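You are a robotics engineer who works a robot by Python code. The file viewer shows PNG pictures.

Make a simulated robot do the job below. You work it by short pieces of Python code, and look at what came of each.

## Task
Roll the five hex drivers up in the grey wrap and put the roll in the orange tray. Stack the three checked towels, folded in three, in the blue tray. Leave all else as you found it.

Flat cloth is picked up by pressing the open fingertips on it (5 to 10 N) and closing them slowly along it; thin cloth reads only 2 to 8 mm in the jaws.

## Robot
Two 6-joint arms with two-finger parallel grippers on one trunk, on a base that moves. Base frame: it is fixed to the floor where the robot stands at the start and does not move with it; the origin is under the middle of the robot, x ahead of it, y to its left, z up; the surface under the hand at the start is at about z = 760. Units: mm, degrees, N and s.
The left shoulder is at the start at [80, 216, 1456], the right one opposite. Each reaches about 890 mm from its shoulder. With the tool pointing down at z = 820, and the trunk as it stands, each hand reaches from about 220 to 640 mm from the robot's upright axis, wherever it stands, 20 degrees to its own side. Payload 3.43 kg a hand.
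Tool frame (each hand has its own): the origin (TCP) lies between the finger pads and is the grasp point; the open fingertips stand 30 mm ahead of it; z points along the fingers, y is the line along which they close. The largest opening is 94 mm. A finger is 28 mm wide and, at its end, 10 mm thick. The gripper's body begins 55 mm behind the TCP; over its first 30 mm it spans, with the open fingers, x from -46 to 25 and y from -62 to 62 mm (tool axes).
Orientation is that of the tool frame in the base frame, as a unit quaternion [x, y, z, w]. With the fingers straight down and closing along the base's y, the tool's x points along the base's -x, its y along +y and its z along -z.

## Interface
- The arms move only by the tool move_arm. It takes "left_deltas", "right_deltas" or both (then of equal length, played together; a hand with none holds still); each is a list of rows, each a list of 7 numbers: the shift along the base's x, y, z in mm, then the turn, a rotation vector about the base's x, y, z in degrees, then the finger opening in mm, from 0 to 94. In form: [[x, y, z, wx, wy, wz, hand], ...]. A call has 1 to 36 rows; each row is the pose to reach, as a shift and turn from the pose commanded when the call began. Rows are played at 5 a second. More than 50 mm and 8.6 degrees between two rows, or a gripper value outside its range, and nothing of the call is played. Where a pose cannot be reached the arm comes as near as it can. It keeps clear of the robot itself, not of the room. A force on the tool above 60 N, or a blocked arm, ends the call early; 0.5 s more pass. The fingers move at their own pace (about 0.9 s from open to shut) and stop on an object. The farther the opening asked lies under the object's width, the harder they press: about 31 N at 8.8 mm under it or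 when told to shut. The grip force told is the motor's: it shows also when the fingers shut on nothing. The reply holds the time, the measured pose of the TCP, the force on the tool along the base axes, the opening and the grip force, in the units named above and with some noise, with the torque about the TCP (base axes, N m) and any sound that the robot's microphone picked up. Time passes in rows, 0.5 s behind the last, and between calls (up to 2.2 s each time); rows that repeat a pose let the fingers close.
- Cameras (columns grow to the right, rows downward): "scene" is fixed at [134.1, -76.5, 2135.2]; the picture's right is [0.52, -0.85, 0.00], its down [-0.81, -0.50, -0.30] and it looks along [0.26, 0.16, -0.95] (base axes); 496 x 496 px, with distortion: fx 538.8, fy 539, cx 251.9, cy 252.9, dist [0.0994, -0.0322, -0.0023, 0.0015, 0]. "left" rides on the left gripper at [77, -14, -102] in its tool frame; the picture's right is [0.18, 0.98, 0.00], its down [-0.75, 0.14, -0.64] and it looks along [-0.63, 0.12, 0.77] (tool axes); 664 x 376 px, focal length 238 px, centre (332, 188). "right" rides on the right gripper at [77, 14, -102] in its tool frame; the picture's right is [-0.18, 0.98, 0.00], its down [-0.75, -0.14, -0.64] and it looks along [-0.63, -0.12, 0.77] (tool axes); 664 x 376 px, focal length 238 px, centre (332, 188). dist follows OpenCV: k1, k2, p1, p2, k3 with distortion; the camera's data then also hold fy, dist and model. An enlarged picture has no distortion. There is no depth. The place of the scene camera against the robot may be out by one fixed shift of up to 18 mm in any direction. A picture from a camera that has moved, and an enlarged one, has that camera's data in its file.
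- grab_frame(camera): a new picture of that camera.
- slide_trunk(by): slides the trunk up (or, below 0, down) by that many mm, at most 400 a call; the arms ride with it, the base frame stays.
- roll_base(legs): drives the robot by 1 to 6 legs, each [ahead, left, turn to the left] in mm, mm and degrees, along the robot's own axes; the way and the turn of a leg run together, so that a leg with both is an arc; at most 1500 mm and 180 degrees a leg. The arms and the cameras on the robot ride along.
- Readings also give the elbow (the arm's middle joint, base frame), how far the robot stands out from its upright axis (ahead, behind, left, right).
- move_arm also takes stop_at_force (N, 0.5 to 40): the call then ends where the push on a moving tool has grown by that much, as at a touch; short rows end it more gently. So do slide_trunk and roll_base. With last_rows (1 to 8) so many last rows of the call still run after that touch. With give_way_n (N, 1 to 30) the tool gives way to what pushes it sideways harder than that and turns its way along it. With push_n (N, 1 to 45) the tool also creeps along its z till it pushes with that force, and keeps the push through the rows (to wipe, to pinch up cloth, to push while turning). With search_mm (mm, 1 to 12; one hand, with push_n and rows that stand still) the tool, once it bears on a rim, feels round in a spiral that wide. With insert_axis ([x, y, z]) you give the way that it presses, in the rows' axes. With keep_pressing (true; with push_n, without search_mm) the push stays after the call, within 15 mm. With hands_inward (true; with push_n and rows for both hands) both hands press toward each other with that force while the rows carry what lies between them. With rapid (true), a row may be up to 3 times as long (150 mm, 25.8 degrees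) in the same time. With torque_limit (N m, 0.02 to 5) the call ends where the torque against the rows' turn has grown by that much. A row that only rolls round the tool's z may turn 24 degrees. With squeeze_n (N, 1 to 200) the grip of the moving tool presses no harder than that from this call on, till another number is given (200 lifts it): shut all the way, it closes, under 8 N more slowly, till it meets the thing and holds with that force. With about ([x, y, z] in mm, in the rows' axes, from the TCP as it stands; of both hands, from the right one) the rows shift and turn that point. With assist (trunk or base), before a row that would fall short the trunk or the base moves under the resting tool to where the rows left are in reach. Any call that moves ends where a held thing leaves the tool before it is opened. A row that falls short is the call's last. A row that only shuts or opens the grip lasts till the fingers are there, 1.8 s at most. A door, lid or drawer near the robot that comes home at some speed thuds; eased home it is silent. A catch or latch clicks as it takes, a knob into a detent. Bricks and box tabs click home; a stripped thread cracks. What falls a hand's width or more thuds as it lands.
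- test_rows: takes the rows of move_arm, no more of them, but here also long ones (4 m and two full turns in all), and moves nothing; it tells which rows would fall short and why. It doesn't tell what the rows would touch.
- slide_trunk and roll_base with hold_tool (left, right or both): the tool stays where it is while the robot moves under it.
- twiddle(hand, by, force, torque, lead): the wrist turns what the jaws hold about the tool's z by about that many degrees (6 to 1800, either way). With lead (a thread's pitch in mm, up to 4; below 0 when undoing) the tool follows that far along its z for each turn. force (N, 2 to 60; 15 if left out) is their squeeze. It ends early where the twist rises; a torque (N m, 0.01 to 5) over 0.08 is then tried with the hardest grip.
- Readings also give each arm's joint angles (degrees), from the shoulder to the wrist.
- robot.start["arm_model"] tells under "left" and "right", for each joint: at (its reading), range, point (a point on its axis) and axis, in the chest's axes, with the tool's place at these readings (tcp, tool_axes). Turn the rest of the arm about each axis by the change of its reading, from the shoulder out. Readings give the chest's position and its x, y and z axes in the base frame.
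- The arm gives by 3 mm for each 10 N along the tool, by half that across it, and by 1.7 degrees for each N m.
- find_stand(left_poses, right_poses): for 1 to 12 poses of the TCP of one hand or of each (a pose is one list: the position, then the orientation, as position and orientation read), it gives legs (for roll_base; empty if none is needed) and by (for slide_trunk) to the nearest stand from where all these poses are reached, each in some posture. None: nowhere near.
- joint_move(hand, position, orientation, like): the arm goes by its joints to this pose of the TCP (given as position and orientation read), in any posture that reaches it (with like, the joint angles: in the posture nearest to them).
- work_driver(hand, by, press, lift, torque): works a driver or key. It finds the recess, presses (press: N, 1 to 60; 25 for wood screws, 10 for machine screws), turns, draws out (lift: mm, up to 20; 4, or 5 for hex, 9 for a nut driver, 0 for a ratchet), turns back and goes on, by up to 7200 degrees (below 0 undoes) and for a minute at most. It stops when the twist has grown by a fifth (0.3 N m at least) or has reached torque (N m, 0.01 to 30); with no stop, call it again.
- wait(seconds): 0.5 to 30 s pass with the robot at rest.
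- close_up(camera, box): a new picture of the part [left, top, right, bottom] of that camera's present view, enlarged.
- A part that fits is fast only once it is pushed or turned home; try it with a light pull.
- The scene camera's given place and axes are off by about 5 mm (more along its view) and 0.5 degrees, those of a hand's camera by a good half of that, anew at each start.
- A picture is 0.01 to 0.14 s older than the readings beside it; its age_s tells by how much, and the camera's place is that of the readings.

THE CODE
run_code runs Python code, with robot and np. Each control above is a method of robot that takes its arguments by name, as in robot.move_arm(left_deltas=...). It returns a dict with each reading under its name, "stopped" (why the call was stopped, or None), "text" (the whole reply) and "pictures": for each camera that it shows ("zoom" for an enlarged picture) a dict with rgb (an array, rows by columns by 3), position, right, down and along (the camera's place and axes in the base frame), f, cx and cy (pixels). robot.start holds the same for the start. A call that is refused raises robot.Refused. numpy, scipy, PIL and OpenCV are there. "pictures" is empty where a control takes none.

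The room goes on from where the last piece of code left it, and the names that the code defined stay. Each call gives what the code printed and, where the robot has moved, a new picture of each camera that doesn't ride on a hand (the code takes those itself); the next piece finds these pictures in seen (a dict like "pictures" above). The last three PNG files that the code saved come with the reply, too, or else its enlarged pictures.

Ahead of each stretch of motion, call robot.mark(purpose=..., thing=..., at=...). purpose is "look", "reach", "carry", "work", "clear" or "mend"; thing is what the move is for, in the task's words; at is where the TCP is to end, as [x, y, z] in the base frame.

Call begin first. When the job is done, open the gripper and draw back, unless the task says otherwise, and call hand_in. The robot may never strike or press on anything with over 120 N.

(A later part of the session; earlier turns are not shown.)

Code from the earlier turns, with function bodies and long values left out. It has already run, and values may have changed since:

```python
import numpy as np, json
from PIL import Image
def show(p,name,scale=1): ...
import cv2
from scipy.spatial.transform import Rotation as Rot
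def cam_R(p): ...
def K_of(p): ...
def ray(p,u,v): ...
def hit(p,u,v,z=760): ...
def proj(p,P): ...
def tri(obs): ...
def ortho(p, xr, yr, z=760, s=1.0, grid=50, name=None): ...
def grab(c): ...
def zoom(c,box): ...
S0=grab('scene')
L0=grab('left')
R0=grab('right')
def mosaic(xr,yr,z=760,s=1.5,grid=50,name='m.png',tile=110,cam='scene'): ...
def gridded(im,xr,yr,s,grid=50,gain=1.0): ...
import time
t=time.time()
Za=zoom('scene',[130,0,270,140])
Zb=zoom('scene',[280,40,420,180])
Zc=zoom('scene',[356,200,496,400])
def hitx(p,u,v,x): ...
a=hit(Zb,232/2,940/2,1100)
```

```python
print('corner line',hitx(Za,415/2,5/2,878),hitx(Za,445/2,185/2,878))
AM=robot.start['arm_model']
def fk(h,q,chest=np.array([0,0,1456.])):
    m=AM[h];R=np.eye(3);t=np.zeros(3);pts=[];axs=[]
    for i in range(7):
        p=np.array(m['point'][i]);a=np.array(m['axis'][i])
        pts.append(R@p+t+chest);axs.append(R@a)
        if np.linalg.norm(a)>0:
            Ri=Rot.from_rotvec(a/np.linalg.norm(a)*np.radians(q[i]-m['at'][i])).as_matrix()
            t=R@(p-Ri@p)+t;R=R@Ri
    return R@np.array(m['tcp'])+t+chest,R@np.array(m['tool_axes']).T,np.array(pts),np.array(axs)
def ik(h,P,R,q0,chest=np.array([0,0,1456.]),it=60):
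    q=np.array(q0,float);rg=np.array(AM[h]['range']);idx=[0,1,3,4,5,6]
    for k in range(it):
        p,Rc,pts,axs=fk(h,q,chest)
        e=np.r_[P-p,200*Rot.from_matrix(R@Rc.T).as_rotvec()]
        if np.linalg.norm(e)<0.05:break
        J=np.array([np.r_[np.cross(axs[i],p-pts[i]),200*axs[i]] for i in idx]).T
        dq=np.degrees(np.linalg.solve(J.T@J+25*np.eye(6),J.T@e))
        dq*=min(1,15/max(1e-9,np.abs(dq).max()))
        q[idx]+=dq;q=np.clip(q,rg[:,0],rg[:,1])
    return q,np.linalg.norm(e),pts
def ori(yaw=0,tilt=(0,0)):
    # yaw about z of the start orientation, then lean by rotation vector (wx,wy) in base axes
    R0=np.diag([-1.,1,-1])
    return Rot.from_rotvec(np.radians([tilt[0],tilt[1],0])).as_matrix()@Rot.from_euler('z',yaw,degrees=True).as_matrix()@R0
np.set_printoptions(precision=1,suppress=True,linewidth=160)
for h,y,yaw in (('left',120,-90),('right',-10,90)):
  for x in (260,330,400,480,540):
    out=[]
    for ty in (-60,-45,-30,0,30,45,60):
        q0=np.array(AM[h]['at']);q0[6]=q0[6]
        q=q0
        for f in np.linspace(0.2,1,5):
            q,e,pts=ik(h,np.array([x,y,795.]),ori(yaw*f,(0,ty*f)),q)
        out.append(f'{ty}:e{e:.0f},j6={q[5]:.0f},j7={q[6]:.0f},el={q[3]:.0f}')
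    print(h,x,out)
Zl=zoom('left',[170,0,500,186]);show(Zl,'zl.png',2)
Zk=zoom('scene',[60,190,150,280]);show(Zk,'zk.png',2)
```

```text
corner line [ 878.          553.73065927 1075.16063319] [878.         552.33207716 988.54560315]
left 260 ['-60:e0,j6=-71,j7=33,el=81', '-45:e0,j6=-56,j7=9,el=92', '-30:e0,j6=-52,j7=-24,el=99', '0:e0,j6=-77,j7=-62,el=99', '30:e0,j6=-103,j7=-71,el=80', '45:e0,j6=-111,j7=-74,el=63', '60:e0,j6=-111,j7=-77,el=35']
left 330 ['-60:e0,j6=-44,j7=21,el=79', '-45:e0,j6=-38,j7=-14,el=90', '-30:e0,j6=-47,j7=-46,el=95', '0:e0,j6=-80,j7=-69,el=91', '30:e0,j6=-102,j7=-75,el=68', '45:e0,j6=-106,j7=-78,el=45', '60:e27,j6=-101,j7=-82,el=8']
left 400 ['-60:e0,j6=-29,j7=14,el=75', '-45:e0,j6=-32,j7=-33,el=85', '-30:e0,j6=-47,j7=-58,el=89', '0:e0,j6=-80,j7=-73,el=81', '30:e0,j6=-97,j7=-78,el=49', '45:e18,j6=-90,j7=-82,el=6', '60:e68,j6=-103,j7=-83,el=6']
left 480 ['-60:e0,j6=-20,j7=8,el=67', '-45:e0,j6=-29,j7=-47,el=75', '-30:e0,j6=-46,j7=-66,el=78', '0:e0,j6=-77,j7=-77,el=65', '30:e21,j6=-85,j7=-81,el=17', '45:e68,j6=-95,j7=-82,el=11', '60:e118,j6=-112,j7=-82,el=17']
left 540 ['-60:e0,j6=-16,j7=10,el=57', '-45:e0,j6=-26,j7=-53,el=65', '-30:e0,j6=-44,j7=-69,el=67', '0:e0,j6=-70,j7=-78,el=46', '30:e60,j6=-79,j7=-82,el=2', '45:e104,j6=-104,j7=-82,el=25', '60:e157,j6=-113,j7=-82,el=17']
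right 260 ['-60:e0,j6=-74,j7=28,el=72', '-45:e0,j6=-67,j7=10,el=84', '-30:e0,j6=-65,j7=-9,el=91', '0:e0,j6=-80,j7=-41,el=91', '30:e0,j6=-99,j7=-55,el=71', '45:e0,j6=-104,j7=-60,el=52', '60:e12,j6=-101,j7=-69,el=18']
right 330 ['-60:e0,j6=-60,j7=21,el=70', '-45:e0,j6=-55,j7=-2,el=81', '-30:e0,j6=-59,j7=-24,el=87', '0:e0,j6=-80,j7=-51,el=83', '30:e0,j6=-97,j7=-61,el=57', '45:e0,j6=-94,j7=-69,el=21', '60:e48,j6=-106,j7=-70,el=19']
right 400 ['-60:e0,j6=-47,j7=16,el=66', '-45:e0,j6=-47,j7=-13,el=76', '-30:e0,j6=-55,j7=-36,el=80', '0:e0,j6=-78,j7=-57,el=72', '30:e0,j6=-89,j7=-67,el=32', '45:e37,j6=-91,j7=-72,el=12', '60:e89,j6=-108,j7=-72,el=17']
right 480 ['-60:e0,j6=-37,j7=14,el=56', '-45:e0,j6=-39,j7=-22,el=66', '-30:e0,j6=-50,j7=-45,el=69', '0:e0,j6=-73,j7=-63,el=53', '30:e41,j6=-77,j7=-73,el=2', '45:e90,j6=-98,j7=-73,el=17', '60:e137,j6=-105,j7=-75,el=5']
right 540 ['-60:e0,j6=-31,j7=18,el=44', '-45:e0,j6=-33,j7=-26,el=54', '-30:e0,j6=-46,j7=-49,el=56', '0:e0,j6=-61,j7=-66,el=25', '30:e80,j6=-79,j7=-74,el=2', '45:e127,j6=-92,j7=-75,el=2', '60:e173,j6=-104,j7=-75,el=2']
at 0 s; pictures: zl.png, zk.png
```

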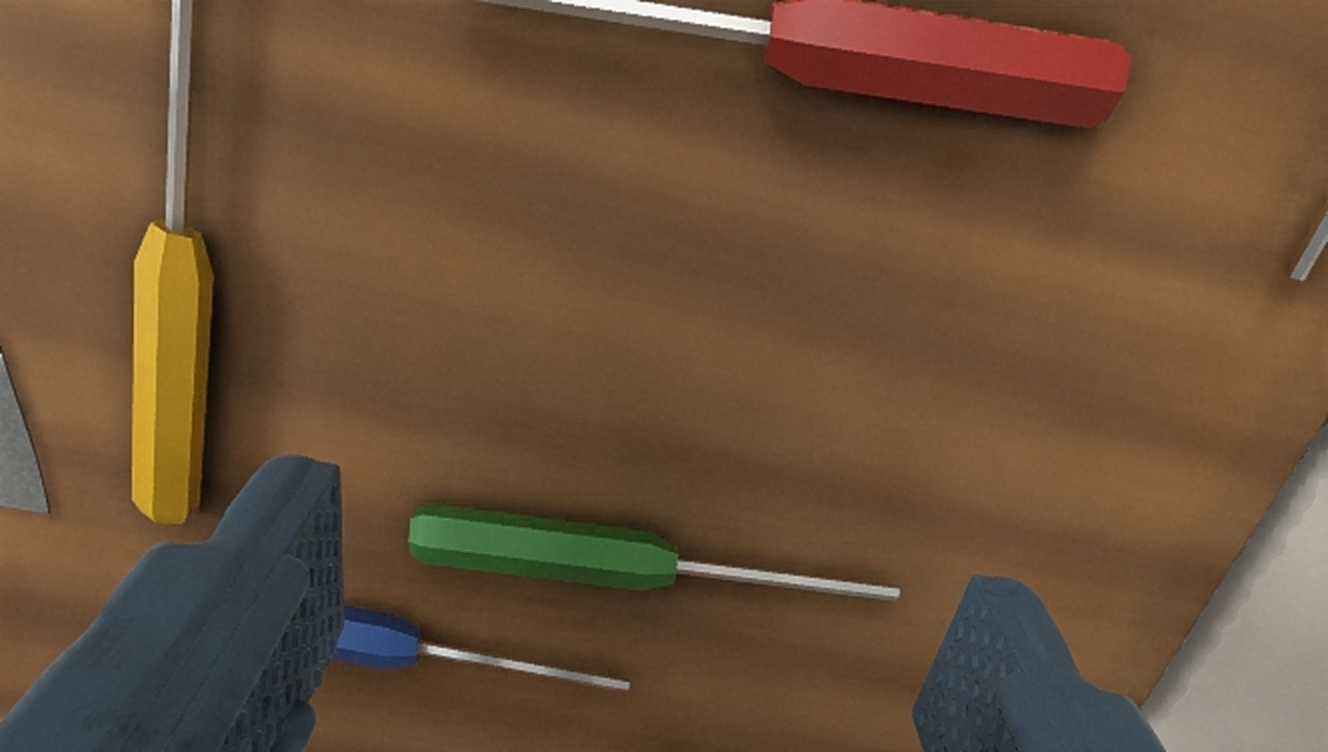

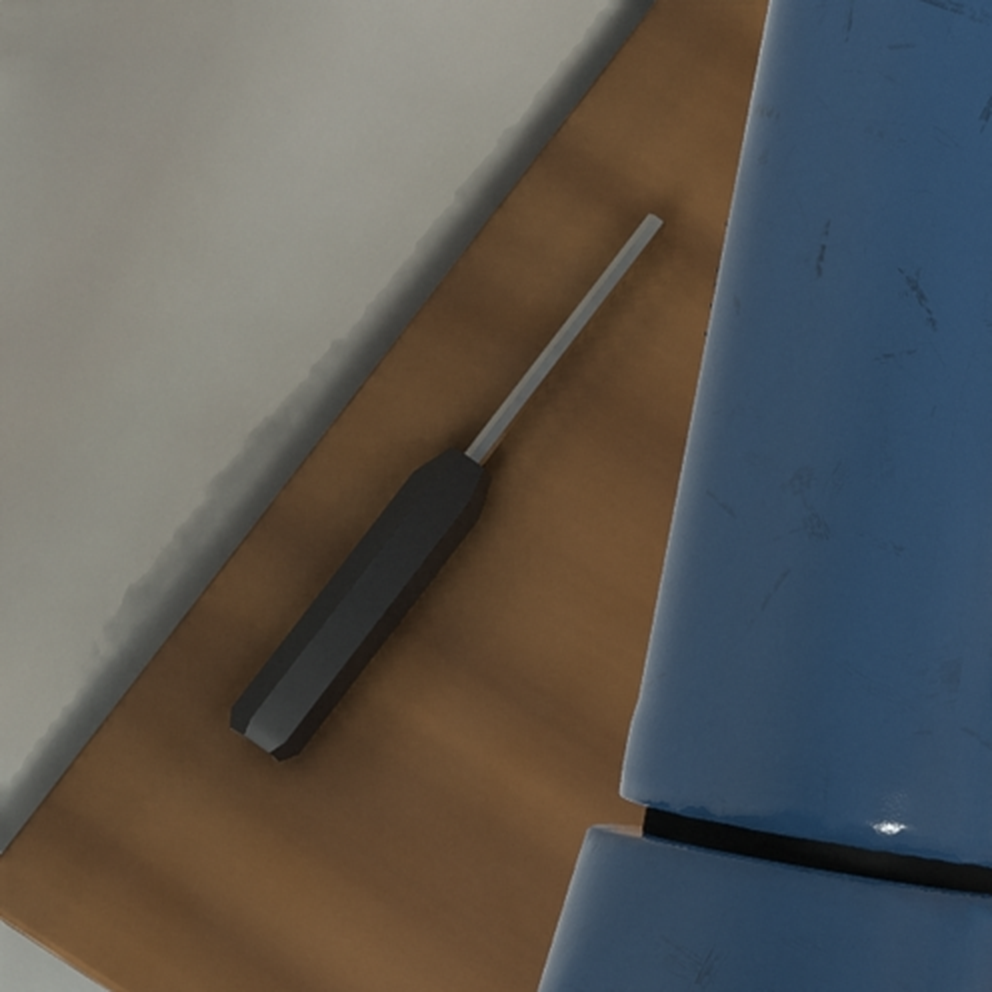

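```python
for n,(u,v),z in [('green tip',(899,593),769),('blue tip',(629,686),769),('black tip',(1298,278),769),('wrap FL',(48,513),761),('green junc',(678,567),769),('green end',(410,532),769),('red junc',(770,30),769),('red end',(1122,85),769),('yel junc',(176,228),769),('yel end',(165,510),769)]:
    print(n,hit(Zl,u/2,v/2,z))
for n,(u,v),z in [('black tip',(655,217),769),('black junc',(474,459),769),('black end',(262,742),769)]:
    print('scene',n,hit(Zk,u/2,v/2,z))
mosaic((360,620),(140,560),769,3,20,'m.png',tile=80)
mosaic((480,720),(-120,340),769,3,20,'m2.png',tile=200,cam='right')
mosaic((360,620),(140,560),769,3,20,'m3.png',tile=200,cam='left')
```

```text
green tip [523.7 457.7 769. ]
blue tip [578.5 374.9 769. ]
black tip [410.7 530.2 769. ]
wrap FL [550.7 177.3 761. ]
green junc [527.8 382.6 769. ]
green end [531.4 295.2 769. ]
red junc [385.1 375.4 769. ]
red end [379.7 462.1 769. ]
yel junc [454.2 232.5 769. ]
yel end [538.  218.7 769. ]
scene black tip [422.2 518.4 769. ]
scene black junc [347.7 519.1 769. ]
scene black end [262.9 519.9 769. ]
at 0 s; pictures: m.png, m2.png, m3.png
```

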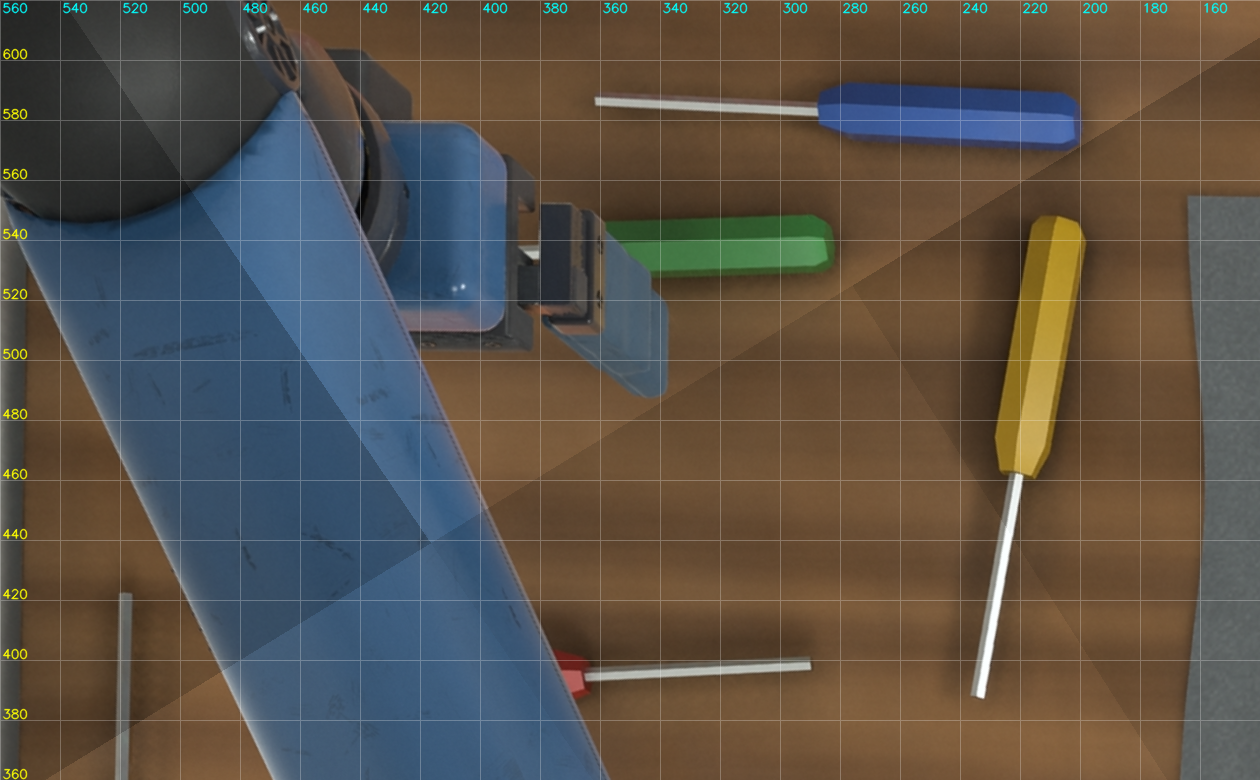

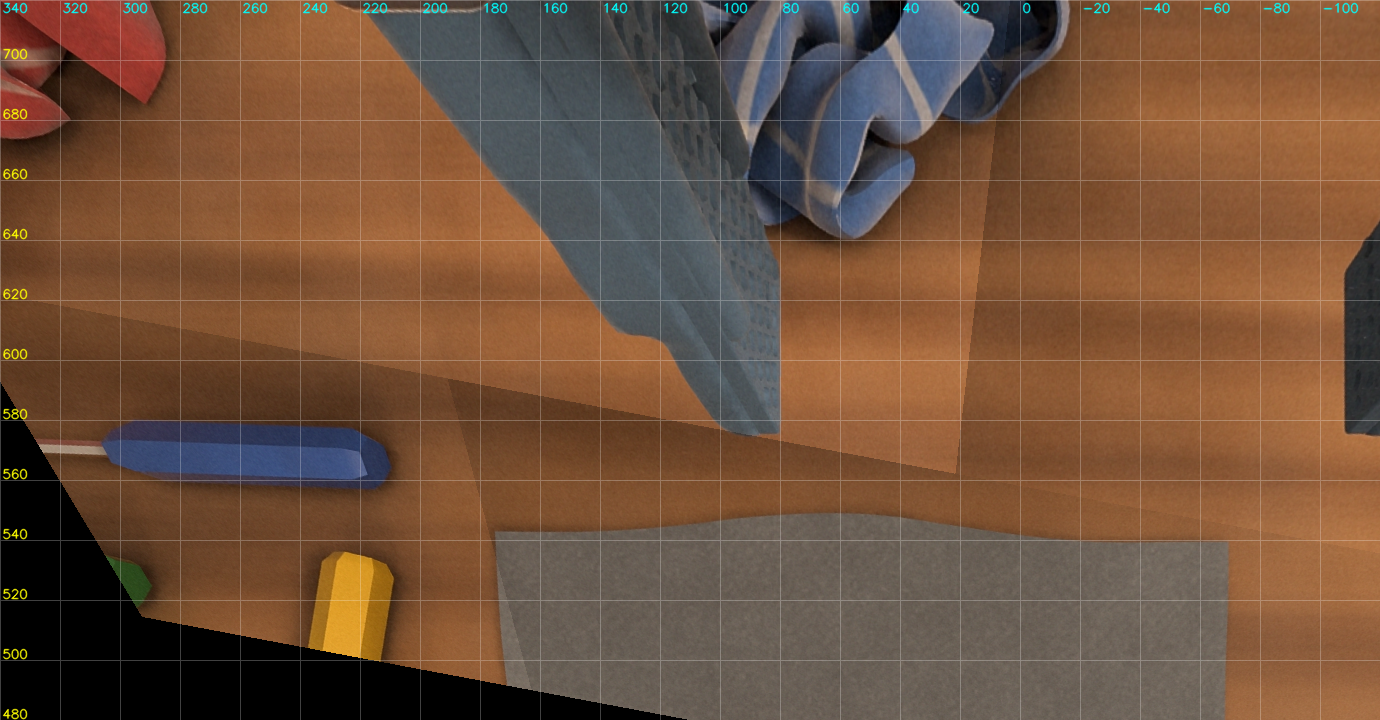

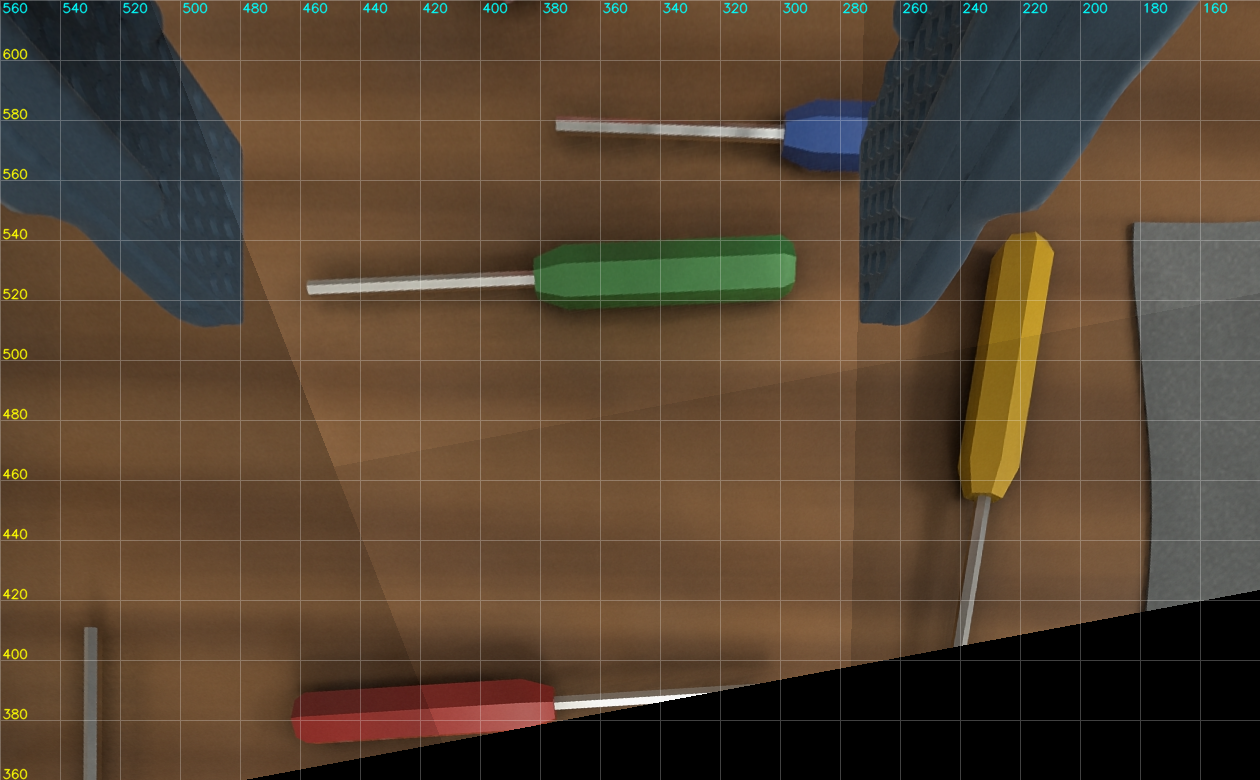

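```python
from scipy.optimize import least_squares
from scipy.spatial.transform import Slerp
from scipy.interpolate import PchipInterpolator
CAL={'scene':np.zeros(6),'left':np.zeros(6),'right':np.zeros(6)}
def fixp(p,c):
    # c: turn (deg) and shift (mm) in the camera's own axes
    R=cam_R(p); q=dict(p); R2=Rot.from_rotvec(np.radians(c[:3])).as_matrix()@R
    q['right'],q['down'],q['along']=R2; q['position']=np.array(p['position'])+R.T@c[3:]; q['raw']=p.get('raw',{k:v for k,v in p.items() if k!='rgb'})
    return q
def grab(c): return fixp(robot.grab_frame(camera=c)['pictures'][c],CAL[c])
def zoom(c,box): return fixp(robot.close_up(camera=c,box=[int(b) for b in box])['pictures']['zoom'],CAL[c])
# matches: (scene-apparent point, left-apparent, right-apparent), all on plane z
MT=[((586.5,361.7,769),(578.5,374.9,769),None),((422.2,518.4,769),(410.7,530.2,769),None),((394.3,365,769),(385.1,375.4,769),None),
    ((462,220.7,769),(454.5,232,769),None),((583,287.5,769),(575.7,298.8,769),(570,305.5,769)),((554.7,164.3,769),(546,182.5,769),(543,175,769))]
OBS=[]  # list of (guess, [(cam,rawpic,u,v)], known-mask)
for m in MT:
    o=[]
    for c,p,a in zip(('scene','left','right'),(S0,L0,R0),m):
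        if a is not None: u,v=proj(p,a)[0]; o.append((c,p,u,v))
    OBS.append([np.array(m[1],float),o,np.array([0,0,0.])])
# fingertip corners
for c,p,tcp,aps in (('left',L0,(454,360.4,949.4),((512,478.2),(512,274.8))),('right',R0,(531.2,-2.2,931),((575.5,80.3),(575.5,-108.2)))):
    for sg,a in zip((1,-1),aps):
        u,v=proj(p,(a[0],a[1],769))[0]; OBS.append([np.array([tcp[0]-14,tcp[1]+47*sg,tcp[2]-30]),[(c,p,u,v)],np.array([2,2,1.])])
for k in range(5): OBS[k][2]=np.array([0,0,.3])
OBS[5][0][2]=761;OBS[5][2]=np.array([0,0,.3])
def calibrate():
    n=len(OBS)
    def res(x):
        C={'scene':x[:6],'left':x[6:12],'right':x[12:18]};r=[]
        r+=list(C['scene']/[.5,.5,.5,10,10,12])+list(C['left']/[.3,.3,.3,2.5,2.5,3])+list(C['right']/[.3,.3,.3,2.5,2.5,3])
        for k,(g,o,w) in enumerate(OBS):
            X=x[18+3*k:21+3*k]; r+=list((X-g)*w)
            for c,p,u,v in o:
                r+=list((proj(fixp(p,C[c]),X)[0]-[u,v])/(p['f']/(1000. if c=='scene' else 300.)))
        return np.array(r)
    s=least_squares(res,np.r_[np.zeros(18),np.concatenate([o[0] for o in OBS])])
    CAL['scene'],CAL['left'],CAL['right']=s.x[:6],s.x[6:12],s.x[12:18]
    print({k:np.round(v,2).tolist() for k,v in CAL.items()},'cost',s.cost); return s.x[18:].reshape(-1,3)
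print(calibrate())
Sk=fixp(Zk,CAL['scene'])
for n,(u,v) in [('black tip',(655,217)),('junc',(474,459)),('end',(262,742))]: print(n,hit(Sk,u/2,v/2,769))

CMD={h:[np.array(robot.start[h+'_position'],float),Rot.from_quat(robot.start[h+'_orientation']).as_matrix(),94.] for h in('left','right')}
LAST=robot.start
def meas(h,r=None):
    r=r or LAST; return np.array(r[h+'_position'],float),Rot.from_quat(r[h+'_orientation']).as_matrix()
def ang(A,B): return np.degrees(np.linalg.norm(Rot.from_matrix(A@B.T).as_rotvec()))
def plan(ways,v=42,w=7.5,n=None,ease=True):
    # ways: {hand:[(P,R,width),...]} equal lengths; None keeps the former value. Smooth curve through them.
    K=len(next(iter(ways.values())));pts={}
    for h,wl in ways.items():
        L=[tuple(CMD[h])]
        for a in wl: L.append(tuple(L[-1][i] if a[i] is None else (np.array(a[i],float) if i<2 else float(a[i])) for i in range(3)))
        pts[h]=L
    vv=np.broadcast_to(v,(K,)).astype(float)
    seg=np.array([max(max(np.linalg.norm(L[k+1][0]-L[k][0])/vv[k],ang(L[k+1][1],L[k][1])/w,abs(L[k+1][2]-L[k][2])/30,0.3) for L in pts.values()) for k in range(K)])
    T=np.r_[0,np.cumsum(seg)]
    N=n or int(np.ceil(T[-1]))+(1 if ease and T[-1]>1.5 else 0)
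    while True:
        wts=np.ones(N)
        if ease and N>=3: wts[0]=.55;wts[-1]=.5
        tt=np.minimum(np.cumsum(wts)/wts.sum()*T[-1],T[-1]);out={};ok=True
        for h,L in pts.items():
            P=PchipInterpolator(T,np.array([a[0] for a in L]))(tt) if K>1 else L[0][0]+np.outer(tt/T[-1],L[1][0]-L[0][0])
            R=Slerp(T,Rot.from_matrix(np.array([a[1] for a in L])))(tt).as_matrix()
            W=np.interp(tt,T,[a[2] for a in L]);out[h]=list(zip(P,R,W))
            pp,pr=L[0][0],L[0][1]
            for p,r,_ in out[h]:
                if np.linalg.norm(p-pp)>49.5 or ang(r,pr)>8.5: ok=False
                pp,pr=p,r
        if ok: return out
        N+=1
def rows_of(h,seq):
    P0,R0_,_=CMD[h]
    return [[*map(float,p-P0),*map(float,np.degrees(Rot.from_matrix(r@R0_.T).as_rotvec())),float(np.clip(w,0,94))] for p,r,w in seq]
def test(pl):
    N=len(next(iter(pl.values())));idx=np.unique(np.linspace(0,N-1,min(N,36)).round().astype(int))
    r=robot.test_rows(**{h+'_deltas':rows_of(h,[s[i] for i in idx]) for h,s in pl.items()});return r['text']
def brief(r,hs=('left','right')):
    for h in hs: print(' ',h,np.array(r[h+'_position']),'F',np.array(r[h+'_contact_force']),'w',r[h+'_width'],'g',r[h+'_grasp_force'],'q',np.array(r[h+'_joint angles']).round(0))
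    extra=[l for l in r['text'].split('\n') if not any(l.startswith(k) for k in('left_','right_','clock','trunk travel','robot x','stands out','chest'))]
    print('  t',r.get('clock'),'chest z',r['chest position'][2],'stopped',r['stopped'],extra)
def play(pl,quiet=False,**kw):
    global LAST
    N=len(next(iter(pl.values())))
    for a in range(0,N,36):
        part={h:s[a:a+36] for h,s in pl.items()}
        r=robot.move_arm(**{h+'_deltas':rows_of(h,s) for h,s in part.items()},**kw);LAST=r
        for h,s in part.items():
            CMD[h]=[np.array(s[-1][0]),np.array(s[-1][1]),float(s[-1][2])]
            P,R=meas(h,r)
            if r['stopped'] or 'push_n' in kw or np.linalg.norm(P-CMD[h][0])>8:
                if not r['stopped'] and 'push_n' not in kw: print('  !! off',h,P-CMD[h][0])
                CMD[h][0]=P
                if ang(R,CMD[h][1])>1.5: CMD[h][1]=R
        if r['stopped']: break
    if not quiet or r['stopped']: brief(r,list(pl))
    return r
def go(left=None,right=None,v=42,w=7.5,n=None,ease=True,quiet=False,**kw):
    ways={h:x for h,x in(('left',left),('right',right)) if x is not None}
    return play(plan(ways,v,w,n,ease),quiet,**kw)
def grip(left=None,right=None,**kw):
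    return play({h:[(CMD[h][0],CMD[h][1],x)] for h,x in(('left',left),('right',right)) if x is not None},**kw)
def tcp_for(tip,R): return np.array(tip,float)-30*R[:,2]
def mark(p,t,at): robot.mark(purpose=p,thing=t,at=[float(a) for a in at])
Rb=ori(0,(22,0)); print(Rb[:,2])
pl=plan({'left':[(tcp_for((300,505,830),Rb),Rb,40),(tcp_for((300,531,768),Rb),Rb,34)],'right':[((430,-100,920),ori(40),80),((330,-170,900),ori(90),60)]})
print(len(pl['left']),test(pl))
q=AM['left']['at']
for p,r,_ in pl['left'][::3]+pl['left'][-1:]:
    q,e,pts=ik('left',p,r,q);print(q,e,'elbow',pts[3],'wrist',pts[5])
```

```text
{'scene': [0.0, 0.37, 0.38, -5.44, 0.04, 1.9], 'left': [-0.13, 0.03, -0.17, 0.21, 0.12, 1.54], 'right': [0.18, 0.18, -0.1, -0.36, 1.7, 1.86]} cost 2.9058680173567057
[[577.3 374.8 769.3]
 [411.5 530.1 769.1]
 [385.4 376.  769.2]
 [454.2 232.9 768.7]
 [572.6 299.9 771.9]
 [549.7 178.7 760.3]
 [440.  407.5 919.5]
 [439.9 313.3 919.2]
 [517.3  44.8 901.1]
 [517.2 -49.2 900.9]]
black tip [411.9 530.2 769. ]
junc [337.4 530.4 769. ]
end [252.7 530.6 769. ]
[ 0.   0.4 -0.9]
15 every row is in reach
[  23.5    5.2    0.    99.7   -1.8 -104.   -23.9] 0.0016429057539756632 elbow [ 143.8  243.4 1098.7] wrist [ 434.   369.5 1144.7]
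[ 37.1  -5.3   0.  101.9  -9.9 -89.  -37.6] 0.001333684163300724 elbow [  82.6  217.7 1092. ] wrist [ 337.7  410.5 1091.9]
[ 42.7  -8.4   0.   96.5 -16.7 -73.5 -40. ] 0.00010491203265587879 elbow [  67.6  204.4 1092.3] wrist [ 300.   418.7 1044.8]
[ 44.7  -5.9   0.   88.8 -16.7 -67.9 -40.4] 0.005027958194348111 elbow [  79.2  215.1 1092. ] wrist [ 300.   433.5 1016. ]
[ 45.8  -4.    0.   82.7 -17.  -63.6 -40.2] 0.002528407344442882 elbow [  87.8  223.9 1092.1] wrist [300.  441.8 993.6]
[ 45.9  -3.5   0.   80.7 -17.2 -62.1 -39.9] 0.00016462476073829445 elbow [  90.2  226.4 1092.3] wrist [300.  443.  985.9]
at 0 s; pictures: scene
```

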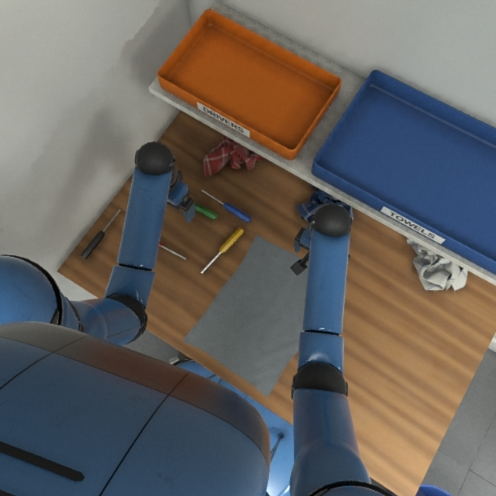

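```python
Rb=ori(0,(18,0)); 
gk=np.array([305,530.5,768.5])
pre=tcp_for(gk-45*Rb[:,2],Rb)
mark('reach','black hex driver',pre)
r=go(left=[(pre+[30,-40,50],ori(0,(13,0)),50),(pre,Rb,32)],right=[((400,-160,915),ori(60),75),((330,-230,900),ori(90),60)])
Lp=grab('left');show(Lp,'l.png',1.5)
mosaic((230,440),(470,600),769,4,10,'m.png',tile=200,cam='left')
mosaic((170,600),(-120,260),761,2,20,'m2.png',tile=110)
```

```text
left [304.6 507.5 840.3] F [0.7 0.6 0.4] w 31.1 g 0.1 q [ 46.  -5.   0.  92. -13. -74. -43.]
  right [ 329.2 -230.   900.3] F [ 1.  -1.  -0.2] w 59.0 g 0.0 q [  4. -17.   0. 115.   0. -98. -93.]
  t 3.5 chest z 1455.9 stopped None ["left joints allow a turn about the tool's z of: [130.0, -210.0]", "right joints allow a turn about the tool's z of: [260.0, -70.0]"]
at 4 s; pictures: scene, l.png, m.png, m2.png
```

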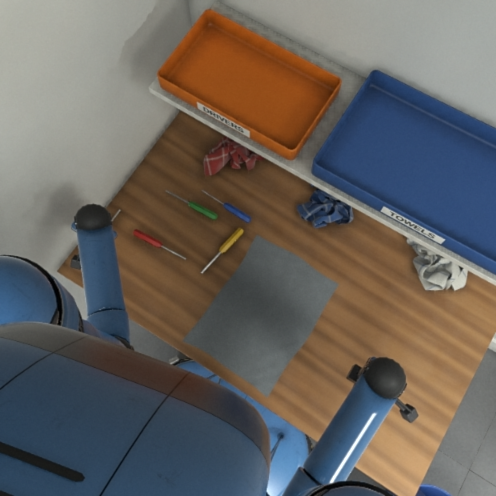

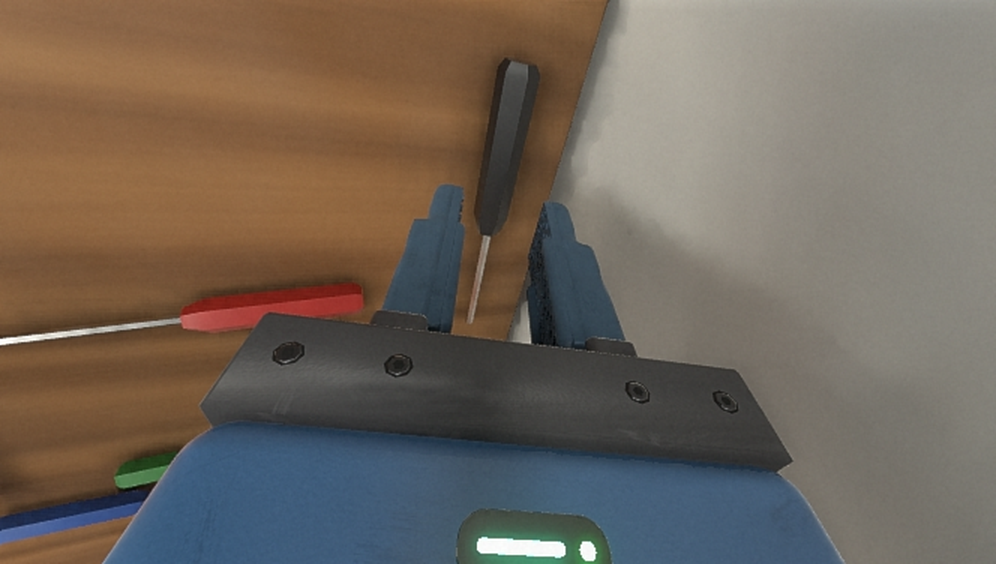

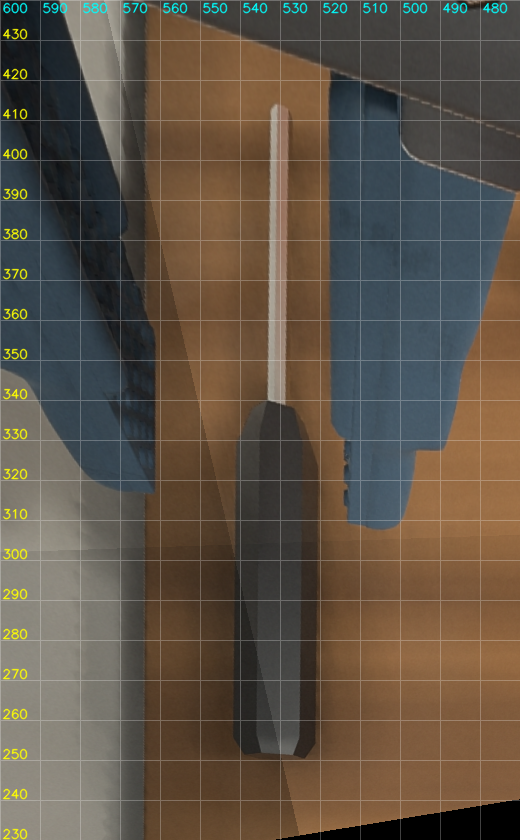

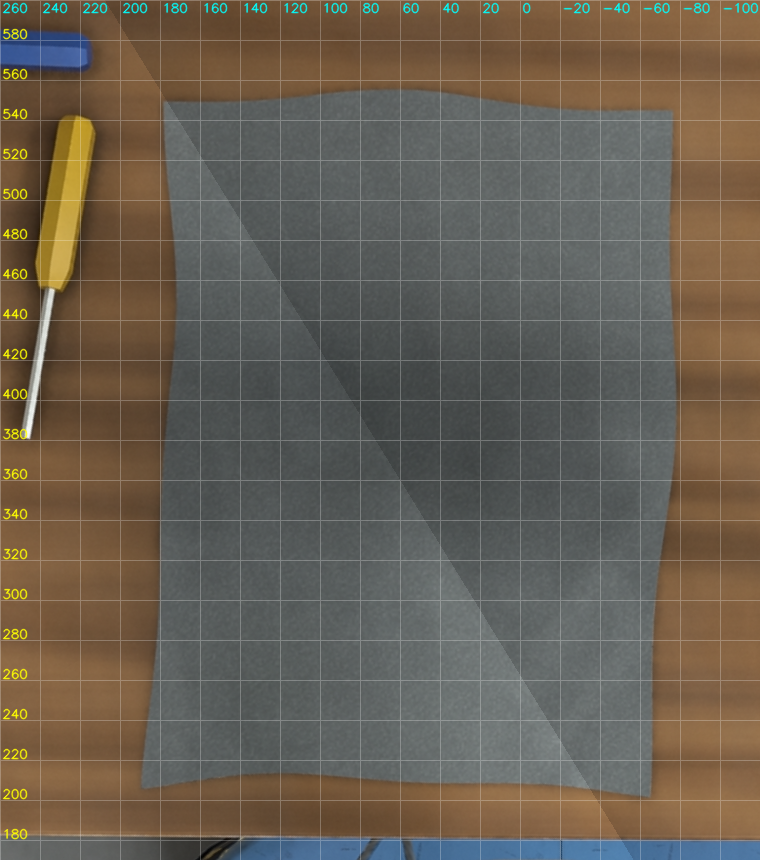

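```python
gk=np.array([305,530.7,768.5])
mark('reach','black hex driver',tcp_for(gk,Rb))
r=go(left=[(tcp_for(gk-8*Rb[:,2],Rb),Rb,30)],v=22,quiet=True)
r=go(left=[(tcp_for(gk+[0,0,-5],Rb),Rb,30)],v=2.5,ease=False,stop_at_force=5)
P,R=meas('left');print('tip',P+30*R[:,2])
show(grab('left'),'l.png',1.5)
```

```text
left [305.2 520.3 796.9] F [-0.4  2.1  1. ] w 30.9 g 0.0 q [ 47.  -2.   0.  80. -13. -66. -43.]
  t 6.1 chest z 1455.8 stopped stopped in row 6 (left hand): the force on the tool changed by as much as was asked; the commanded pose now lies on the row's line, as far along as the tool got ["left joints allow a turn about the tool's z of: [130.0, -210.0]", "stopped in row 6 (left hand): the force on the tool changed by as much as was asked; the commanded pose now lies on the row's line, as far along as the tool got"]
tip [305.2 529.5 768.4]
at 6 s; pictures: scene, l.png
```

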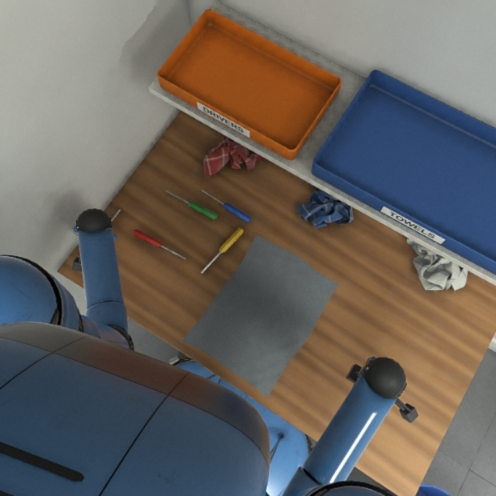

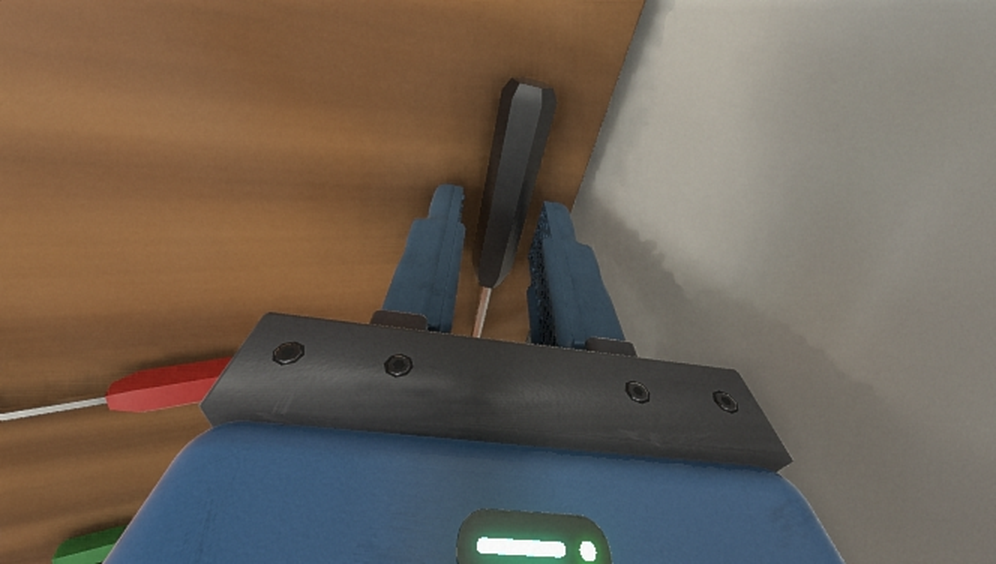

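```python
P=CMD['left'][0]
r=play({'left':[(P+[0,0.6,-0.5],Rb,0),(P+[0,1,-1.5],Rb,0),(P+[0,1,-2],Rb,0),(P+[0,1,-2],Rb,0)]})
Zg=zoom('left',[250,40,430,230]);show(Zg,'l.png',1.2)
```

```text
left [304.8 521.  796.6] F [-0.6  1.1  3.6] w 17.6 g 31.7 q [ 47.  -2.   0.  80. -14. -65. -43.]
  t 7.4 chest z 1455.9 stopped None ["left joints allow a turn about the tool's z of: [130.0, -210.0]"]
at 7 s; pictures: scene, l.png
```

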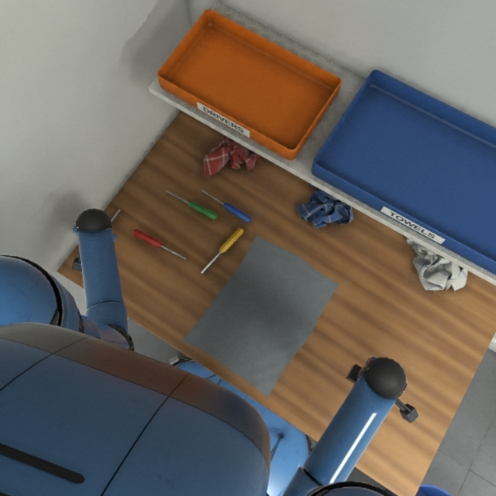

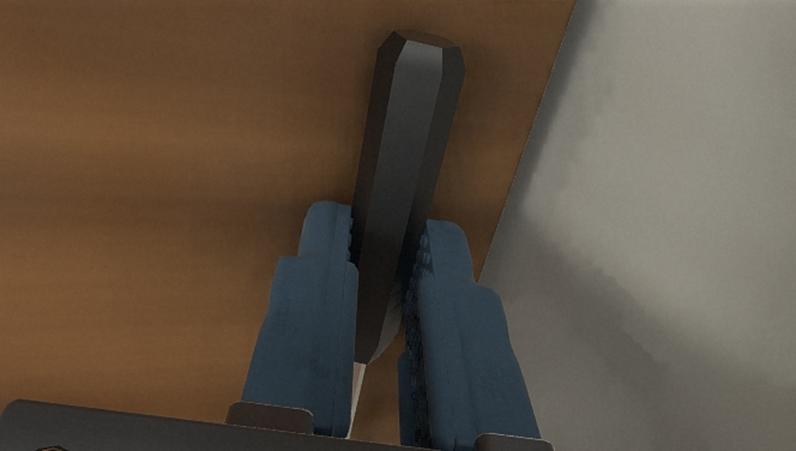

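```python
def Rz(a): return Rot.from_euler('z',a,degrees=True).as_matrix()
Rk=Rz(-90)@Rb
tipk=np.array([304,91.5,771.5])
mark('carry','black hex driver',tcp_for(tipk,Rk))
P=CMD['left'][0]
r=go(left=[(P+[0,-14,30],Rb,0),(P+[0,-90,55],Rz(-12)@Rb,0),(tcp_for(tipk+[0,70,45],Rk),Rz(-84)@Rb,0),(tcp_for(tipk+[0,5,18],Rk),Rk,0),(tcp_for(tipk,Rk),Rk,0)],v=[25,42,45,35,12])
show(grab('left'),'l.png',1.5)
```

```text
!! off left [  9.7 318.3  49.7]
  left [304.4 409.8 849.7] F [-0.1  1.9 -1.7] w 17.6 g 31.3 q [ 33. -17.   0. 104. -12. -73. -48.]
  t 8.9 chest z 1455.9 stopped None ["left hand out of reach, approached as far as the arm can: row 5 (row 5: the arm would meet the robot's body; short by 16.0 mm and 4.0 degrees)", "left joints allow a turn about the tool's z of: [120.0, -220.0]"]
at 9 s; pictures: scene, l.png
```

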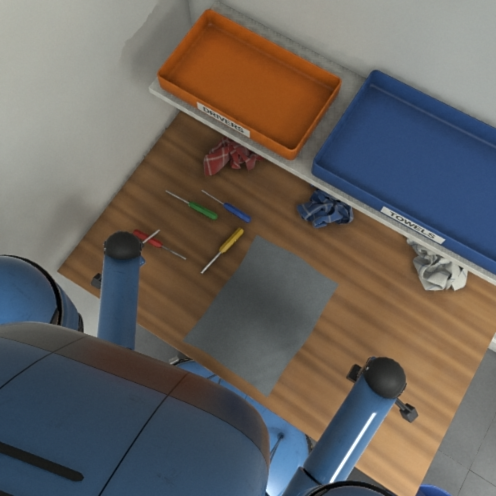

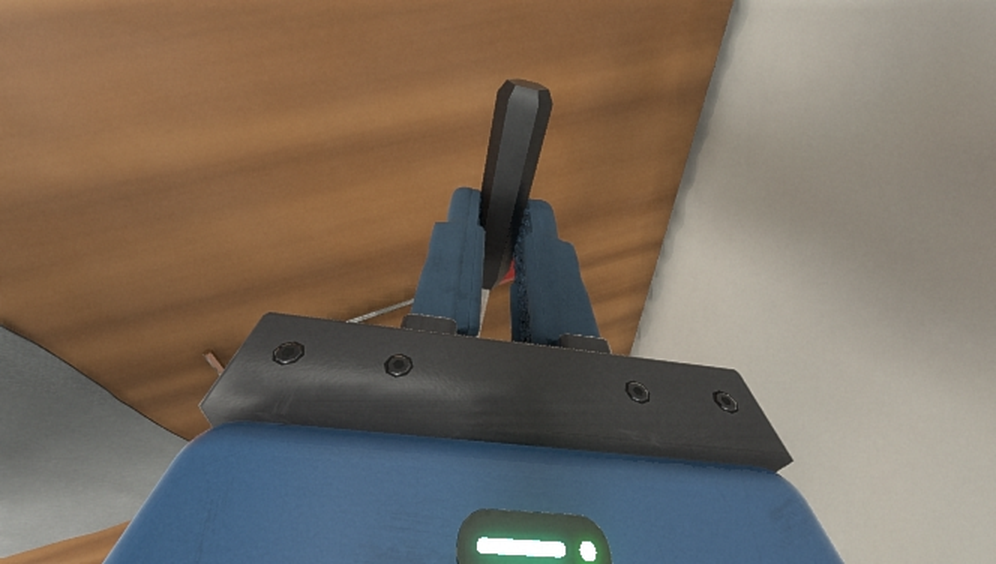

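```python
def t1(h,P,R,via=()):
    seq=[(np.array(p,float),r,CMD[h][2]) for p,r in list(via)+[(P,R)]]
    r=robot.test_rows(**{h+'_deltas':rows_of(h,seq)}); return r
r=t1('left',tcp_for(tipk,Rk),Rk);print({k:v for k,v in r.items() if k!='pictures'})
via=[((420,380,860),ori(-45))]
for x,y,ty in [(304,91,-18),(304,91,0),(222,120,0),(222,150,0),(330,118,-35),(330,118,40),(400,118,-35),(450,118,-35),(450,118,35),(540,130,0)]:
    R=ori(-90,(0,ty));P=tcp_for((x,y,765),R)
    q,e,pts=ik('left',P,R,[0,0,0,90,0,-80,-70])
    print(x,y,ty,q.round(0),'elbow',pts[3].round(0),t1('left',P,R,via+[((420,150,850),ori(-90))])['text'][:200])
```

```text
{'stopped': None, 'text': "left hand would fall short: row 1 (row 1: the arm would meet the robot's body; short by 322.0 mm and 73.0 degrees; another posture of the arm reaches the last pose; with assist the robot looks for a place from which the rows are in reach)", 'left hand would fall short': "row 1 (row 1: the arm would meet the robot's body; short by 322.0 mm and 73.0 degrees; another posture of the arm reaches the last pose; with assist the robot looks for a place from which the rows are in reach)"}
304 91 -18 [-39. -22.   0.  97. -13. -62. -46.] elbow [   2.  280. 1106.] every row is in reach
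304 91 0 [-29. -14.   0.  93.   0. -79. -61.] elbow [  37.  239. 1095.] every row is in reach
222 120 0 [-34. -26.   0. 102.   0. -76. -56.] elbow [ -26.  286. 1115.] every row is in reach
222 150 0 [-25. -28.   0. 103.   0. -75. -65.] elbow [ -47.  274. 1120.] every row is in reach
330 118 -35 [-40. -26.   0.  93. -32. -44. -31.] elbow [ -17.  298. 1115.] every row is in reach
330 118 40 [ -14.   18.    0.   45.    9. -102.  -78.] elbow [ 223.  181. 1123.] every row is in reach
400 118 -35 [-28. -18.   0.  88. -24. -41. -48.] elbow [  12.  251. 1100.] every row is in reach
450 118 -35 [-23. -11.   0.  83. -20. -40. -56.] elbow [  48.  229. 1094.] every row is in reach
450 118 35 [-11.  45.   0.   2.   6. -81. -82.] elbow [ 327.  168. 1193.] left hand would fall short: row 3 (row 3: the arm is stretched; short by 14.0 mm and 6.0 degrees; the last pose is in reach with the trunk moved by -50.0 mm; with assist the robot looks for a place fr
540 130 0 [-11.  24.   0.  47.   0. -71. -79.] elbow [ 257.  183. 1140.] every row is in reach
at 9 s; pictures: scene
```

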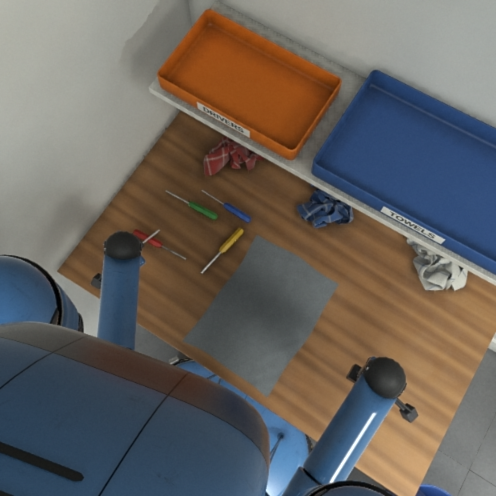

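```python
def go(left=None,right=None,v=42,w=7.5,n=None,ease=True,quiet=False,check=True,**kw):
    ways={h:x for h,x in(('left',left),('right',right)) if x is not None}
    pl=plan(ways,v,w,n,ease)
    if check:
        t=test(pl)
        if 'every row is in reach' not in t: raise RuntimeError(t)
    return play(pl,quiet,**kw)
def t2(L,Rr):
    return robot.test_rows(left_deltas=rows_of('left',[(np.array(p,float),r,60) for p,r in L]),right_deltas=rows_of('right',[(np.array(p,float),r,60) for p,r in Rr]))['text'][:330]
for hw in (58,62,70):
  for x,ty in [(222,0),(330,-35),(330,0),(330,40),(360,-35),(360,40)]:
    RL=ori(-90,(0,ty));RR=ori(90,(0,ty))
    print(hw,x,ty,t2([((420,380,860),ori(-45)),((380,170,850),ori(-90)),(tcp_for((x,56+hw,770),RL),RL)],[((350,-200,880),ori(90)),((380,-50,850),ori(90)),(tcp_for((x,56-hw,770),RR),RR)]))
```

```text
58 222 0 every row is in reach
58 330 -35 every row is in reach
58 330 0 every row is in reach
58 330 40 every row is in reach
58 360 -35 every row is in reach
58 360 40 right hand would fall short: row 3 (row 3: the arm is stretched; short by 6.0 mm and 3.0 degrees; the last pose is in reach with the trunk moved by -50.0 mm; with assist the robot looks for a place from which the rows are in reach)
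62 222 0 every row is in reach
62 330 -35 every row is in reach
62 330 0 every row is in reach
62 330 40 every row is in reach
62 360 -35 every row is in reach
62 360 40 right hand would fall short: row 3 (row 3: the arm is stretched; short by 5.0 mm and 3.0 degrees; the last pose is in reach with the trunk moved by -50.0 mm; with assist the robot looks for a place from which the rows are in reach)
70 222 0 every row is in reach
70 330 -35 every row is in reach
70 330 0 every row is in reach
70 330 40 every row is in reach
70 360 -35 every row is in reach
70 360 40 right hand would fall short: row 3 (row 3: the arm is stretched; short by 4.0 mm and 2.0 degrees; the last pose is in reach with the trunk moved by -50.0 mm; with assist the robot looks for a place from which the rows are in reach)
at 9 s; pictures: scene
```

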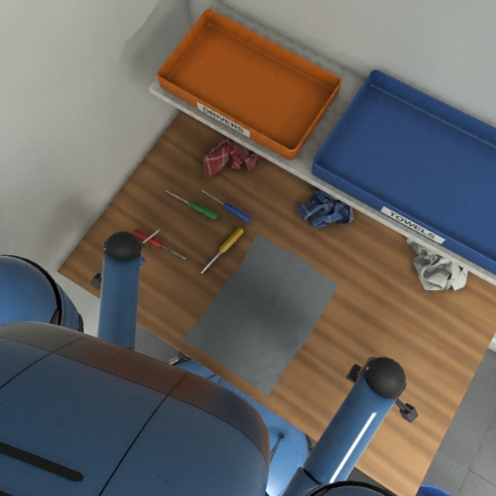

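```python
mark('carry','black hex driver',tcp_for(tipk,Rk))
r=go(left=[((350,300,850),Rz(-45)@Rb,0),((335,170,842),Rz(-80)@Rb,0),(tcp_for(tipk+[2,5,18],Rk),Rk,0),(tcp_for(tipk,Rk),Rk,0)],v=[42,45,35,12])
show(grab('left'),'l.png',1.5)
```

```text
left [294.8  90.9 800.2] F [ 0.6  1.3 -0.4] w 17.6 g 31.1 q [-40. -22.   0.  99. -13. -63. -46.]
  t 12.0 chest z 1455.9 stopped None ["left joints allow a turn about the tool's z of: [120.0, -210.0]"]
at 12 s; pictures: scene, l.png
```

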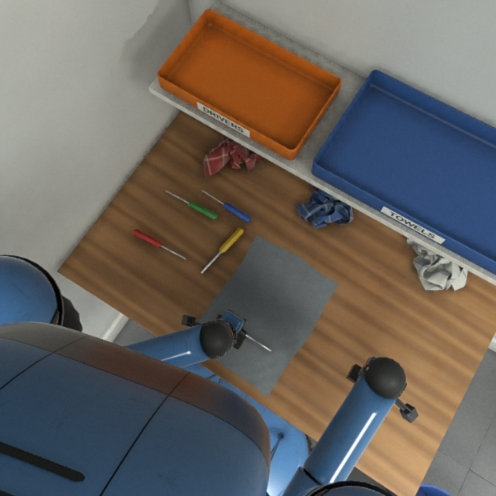

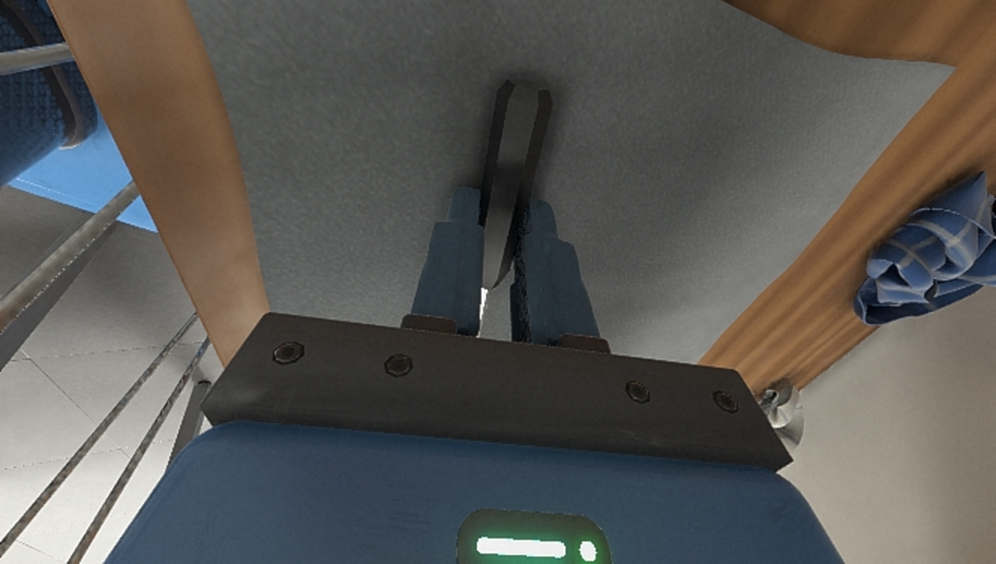

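```python
mark('clear','black hex driver',CMD['left'][0]+[-8,0,30])
grip(left=27,quiet=True)
P=CMD['left'][0]
Rg=ori(-87.6);gg=np.array([529.2,348.6,794.])
mark('reach','green hex driver',gg)
r=go(left=[(P+[-5,0,22],Rk,28),((360,170,842),ori(-89,(0,-9)),34),(gg+[-8,-12,42],Rg,36),(gg+[0,0,22],Rg,36)],v=[20,42,45,25])
mosaic((490,600),(280,420),769,5,10,'m.png',tile=200,cam='left')
mosaic((260,380),(-90,200),770,3,10,'m2.png',tile=80)
```

```text
left [528.9 348.4 816.3] F [ 0.2  0.6 -0.2] w 35.6 g 0.1 q [  16.   22.    0.   55.    0.  -76. -104.]
  t 15.8 chest z 1455.9 stopped None ["left joints allow a turn about the tool's z of: [60.0, -270.0]"]
at 16 s; pictures: scene, m.png, m2.png
```

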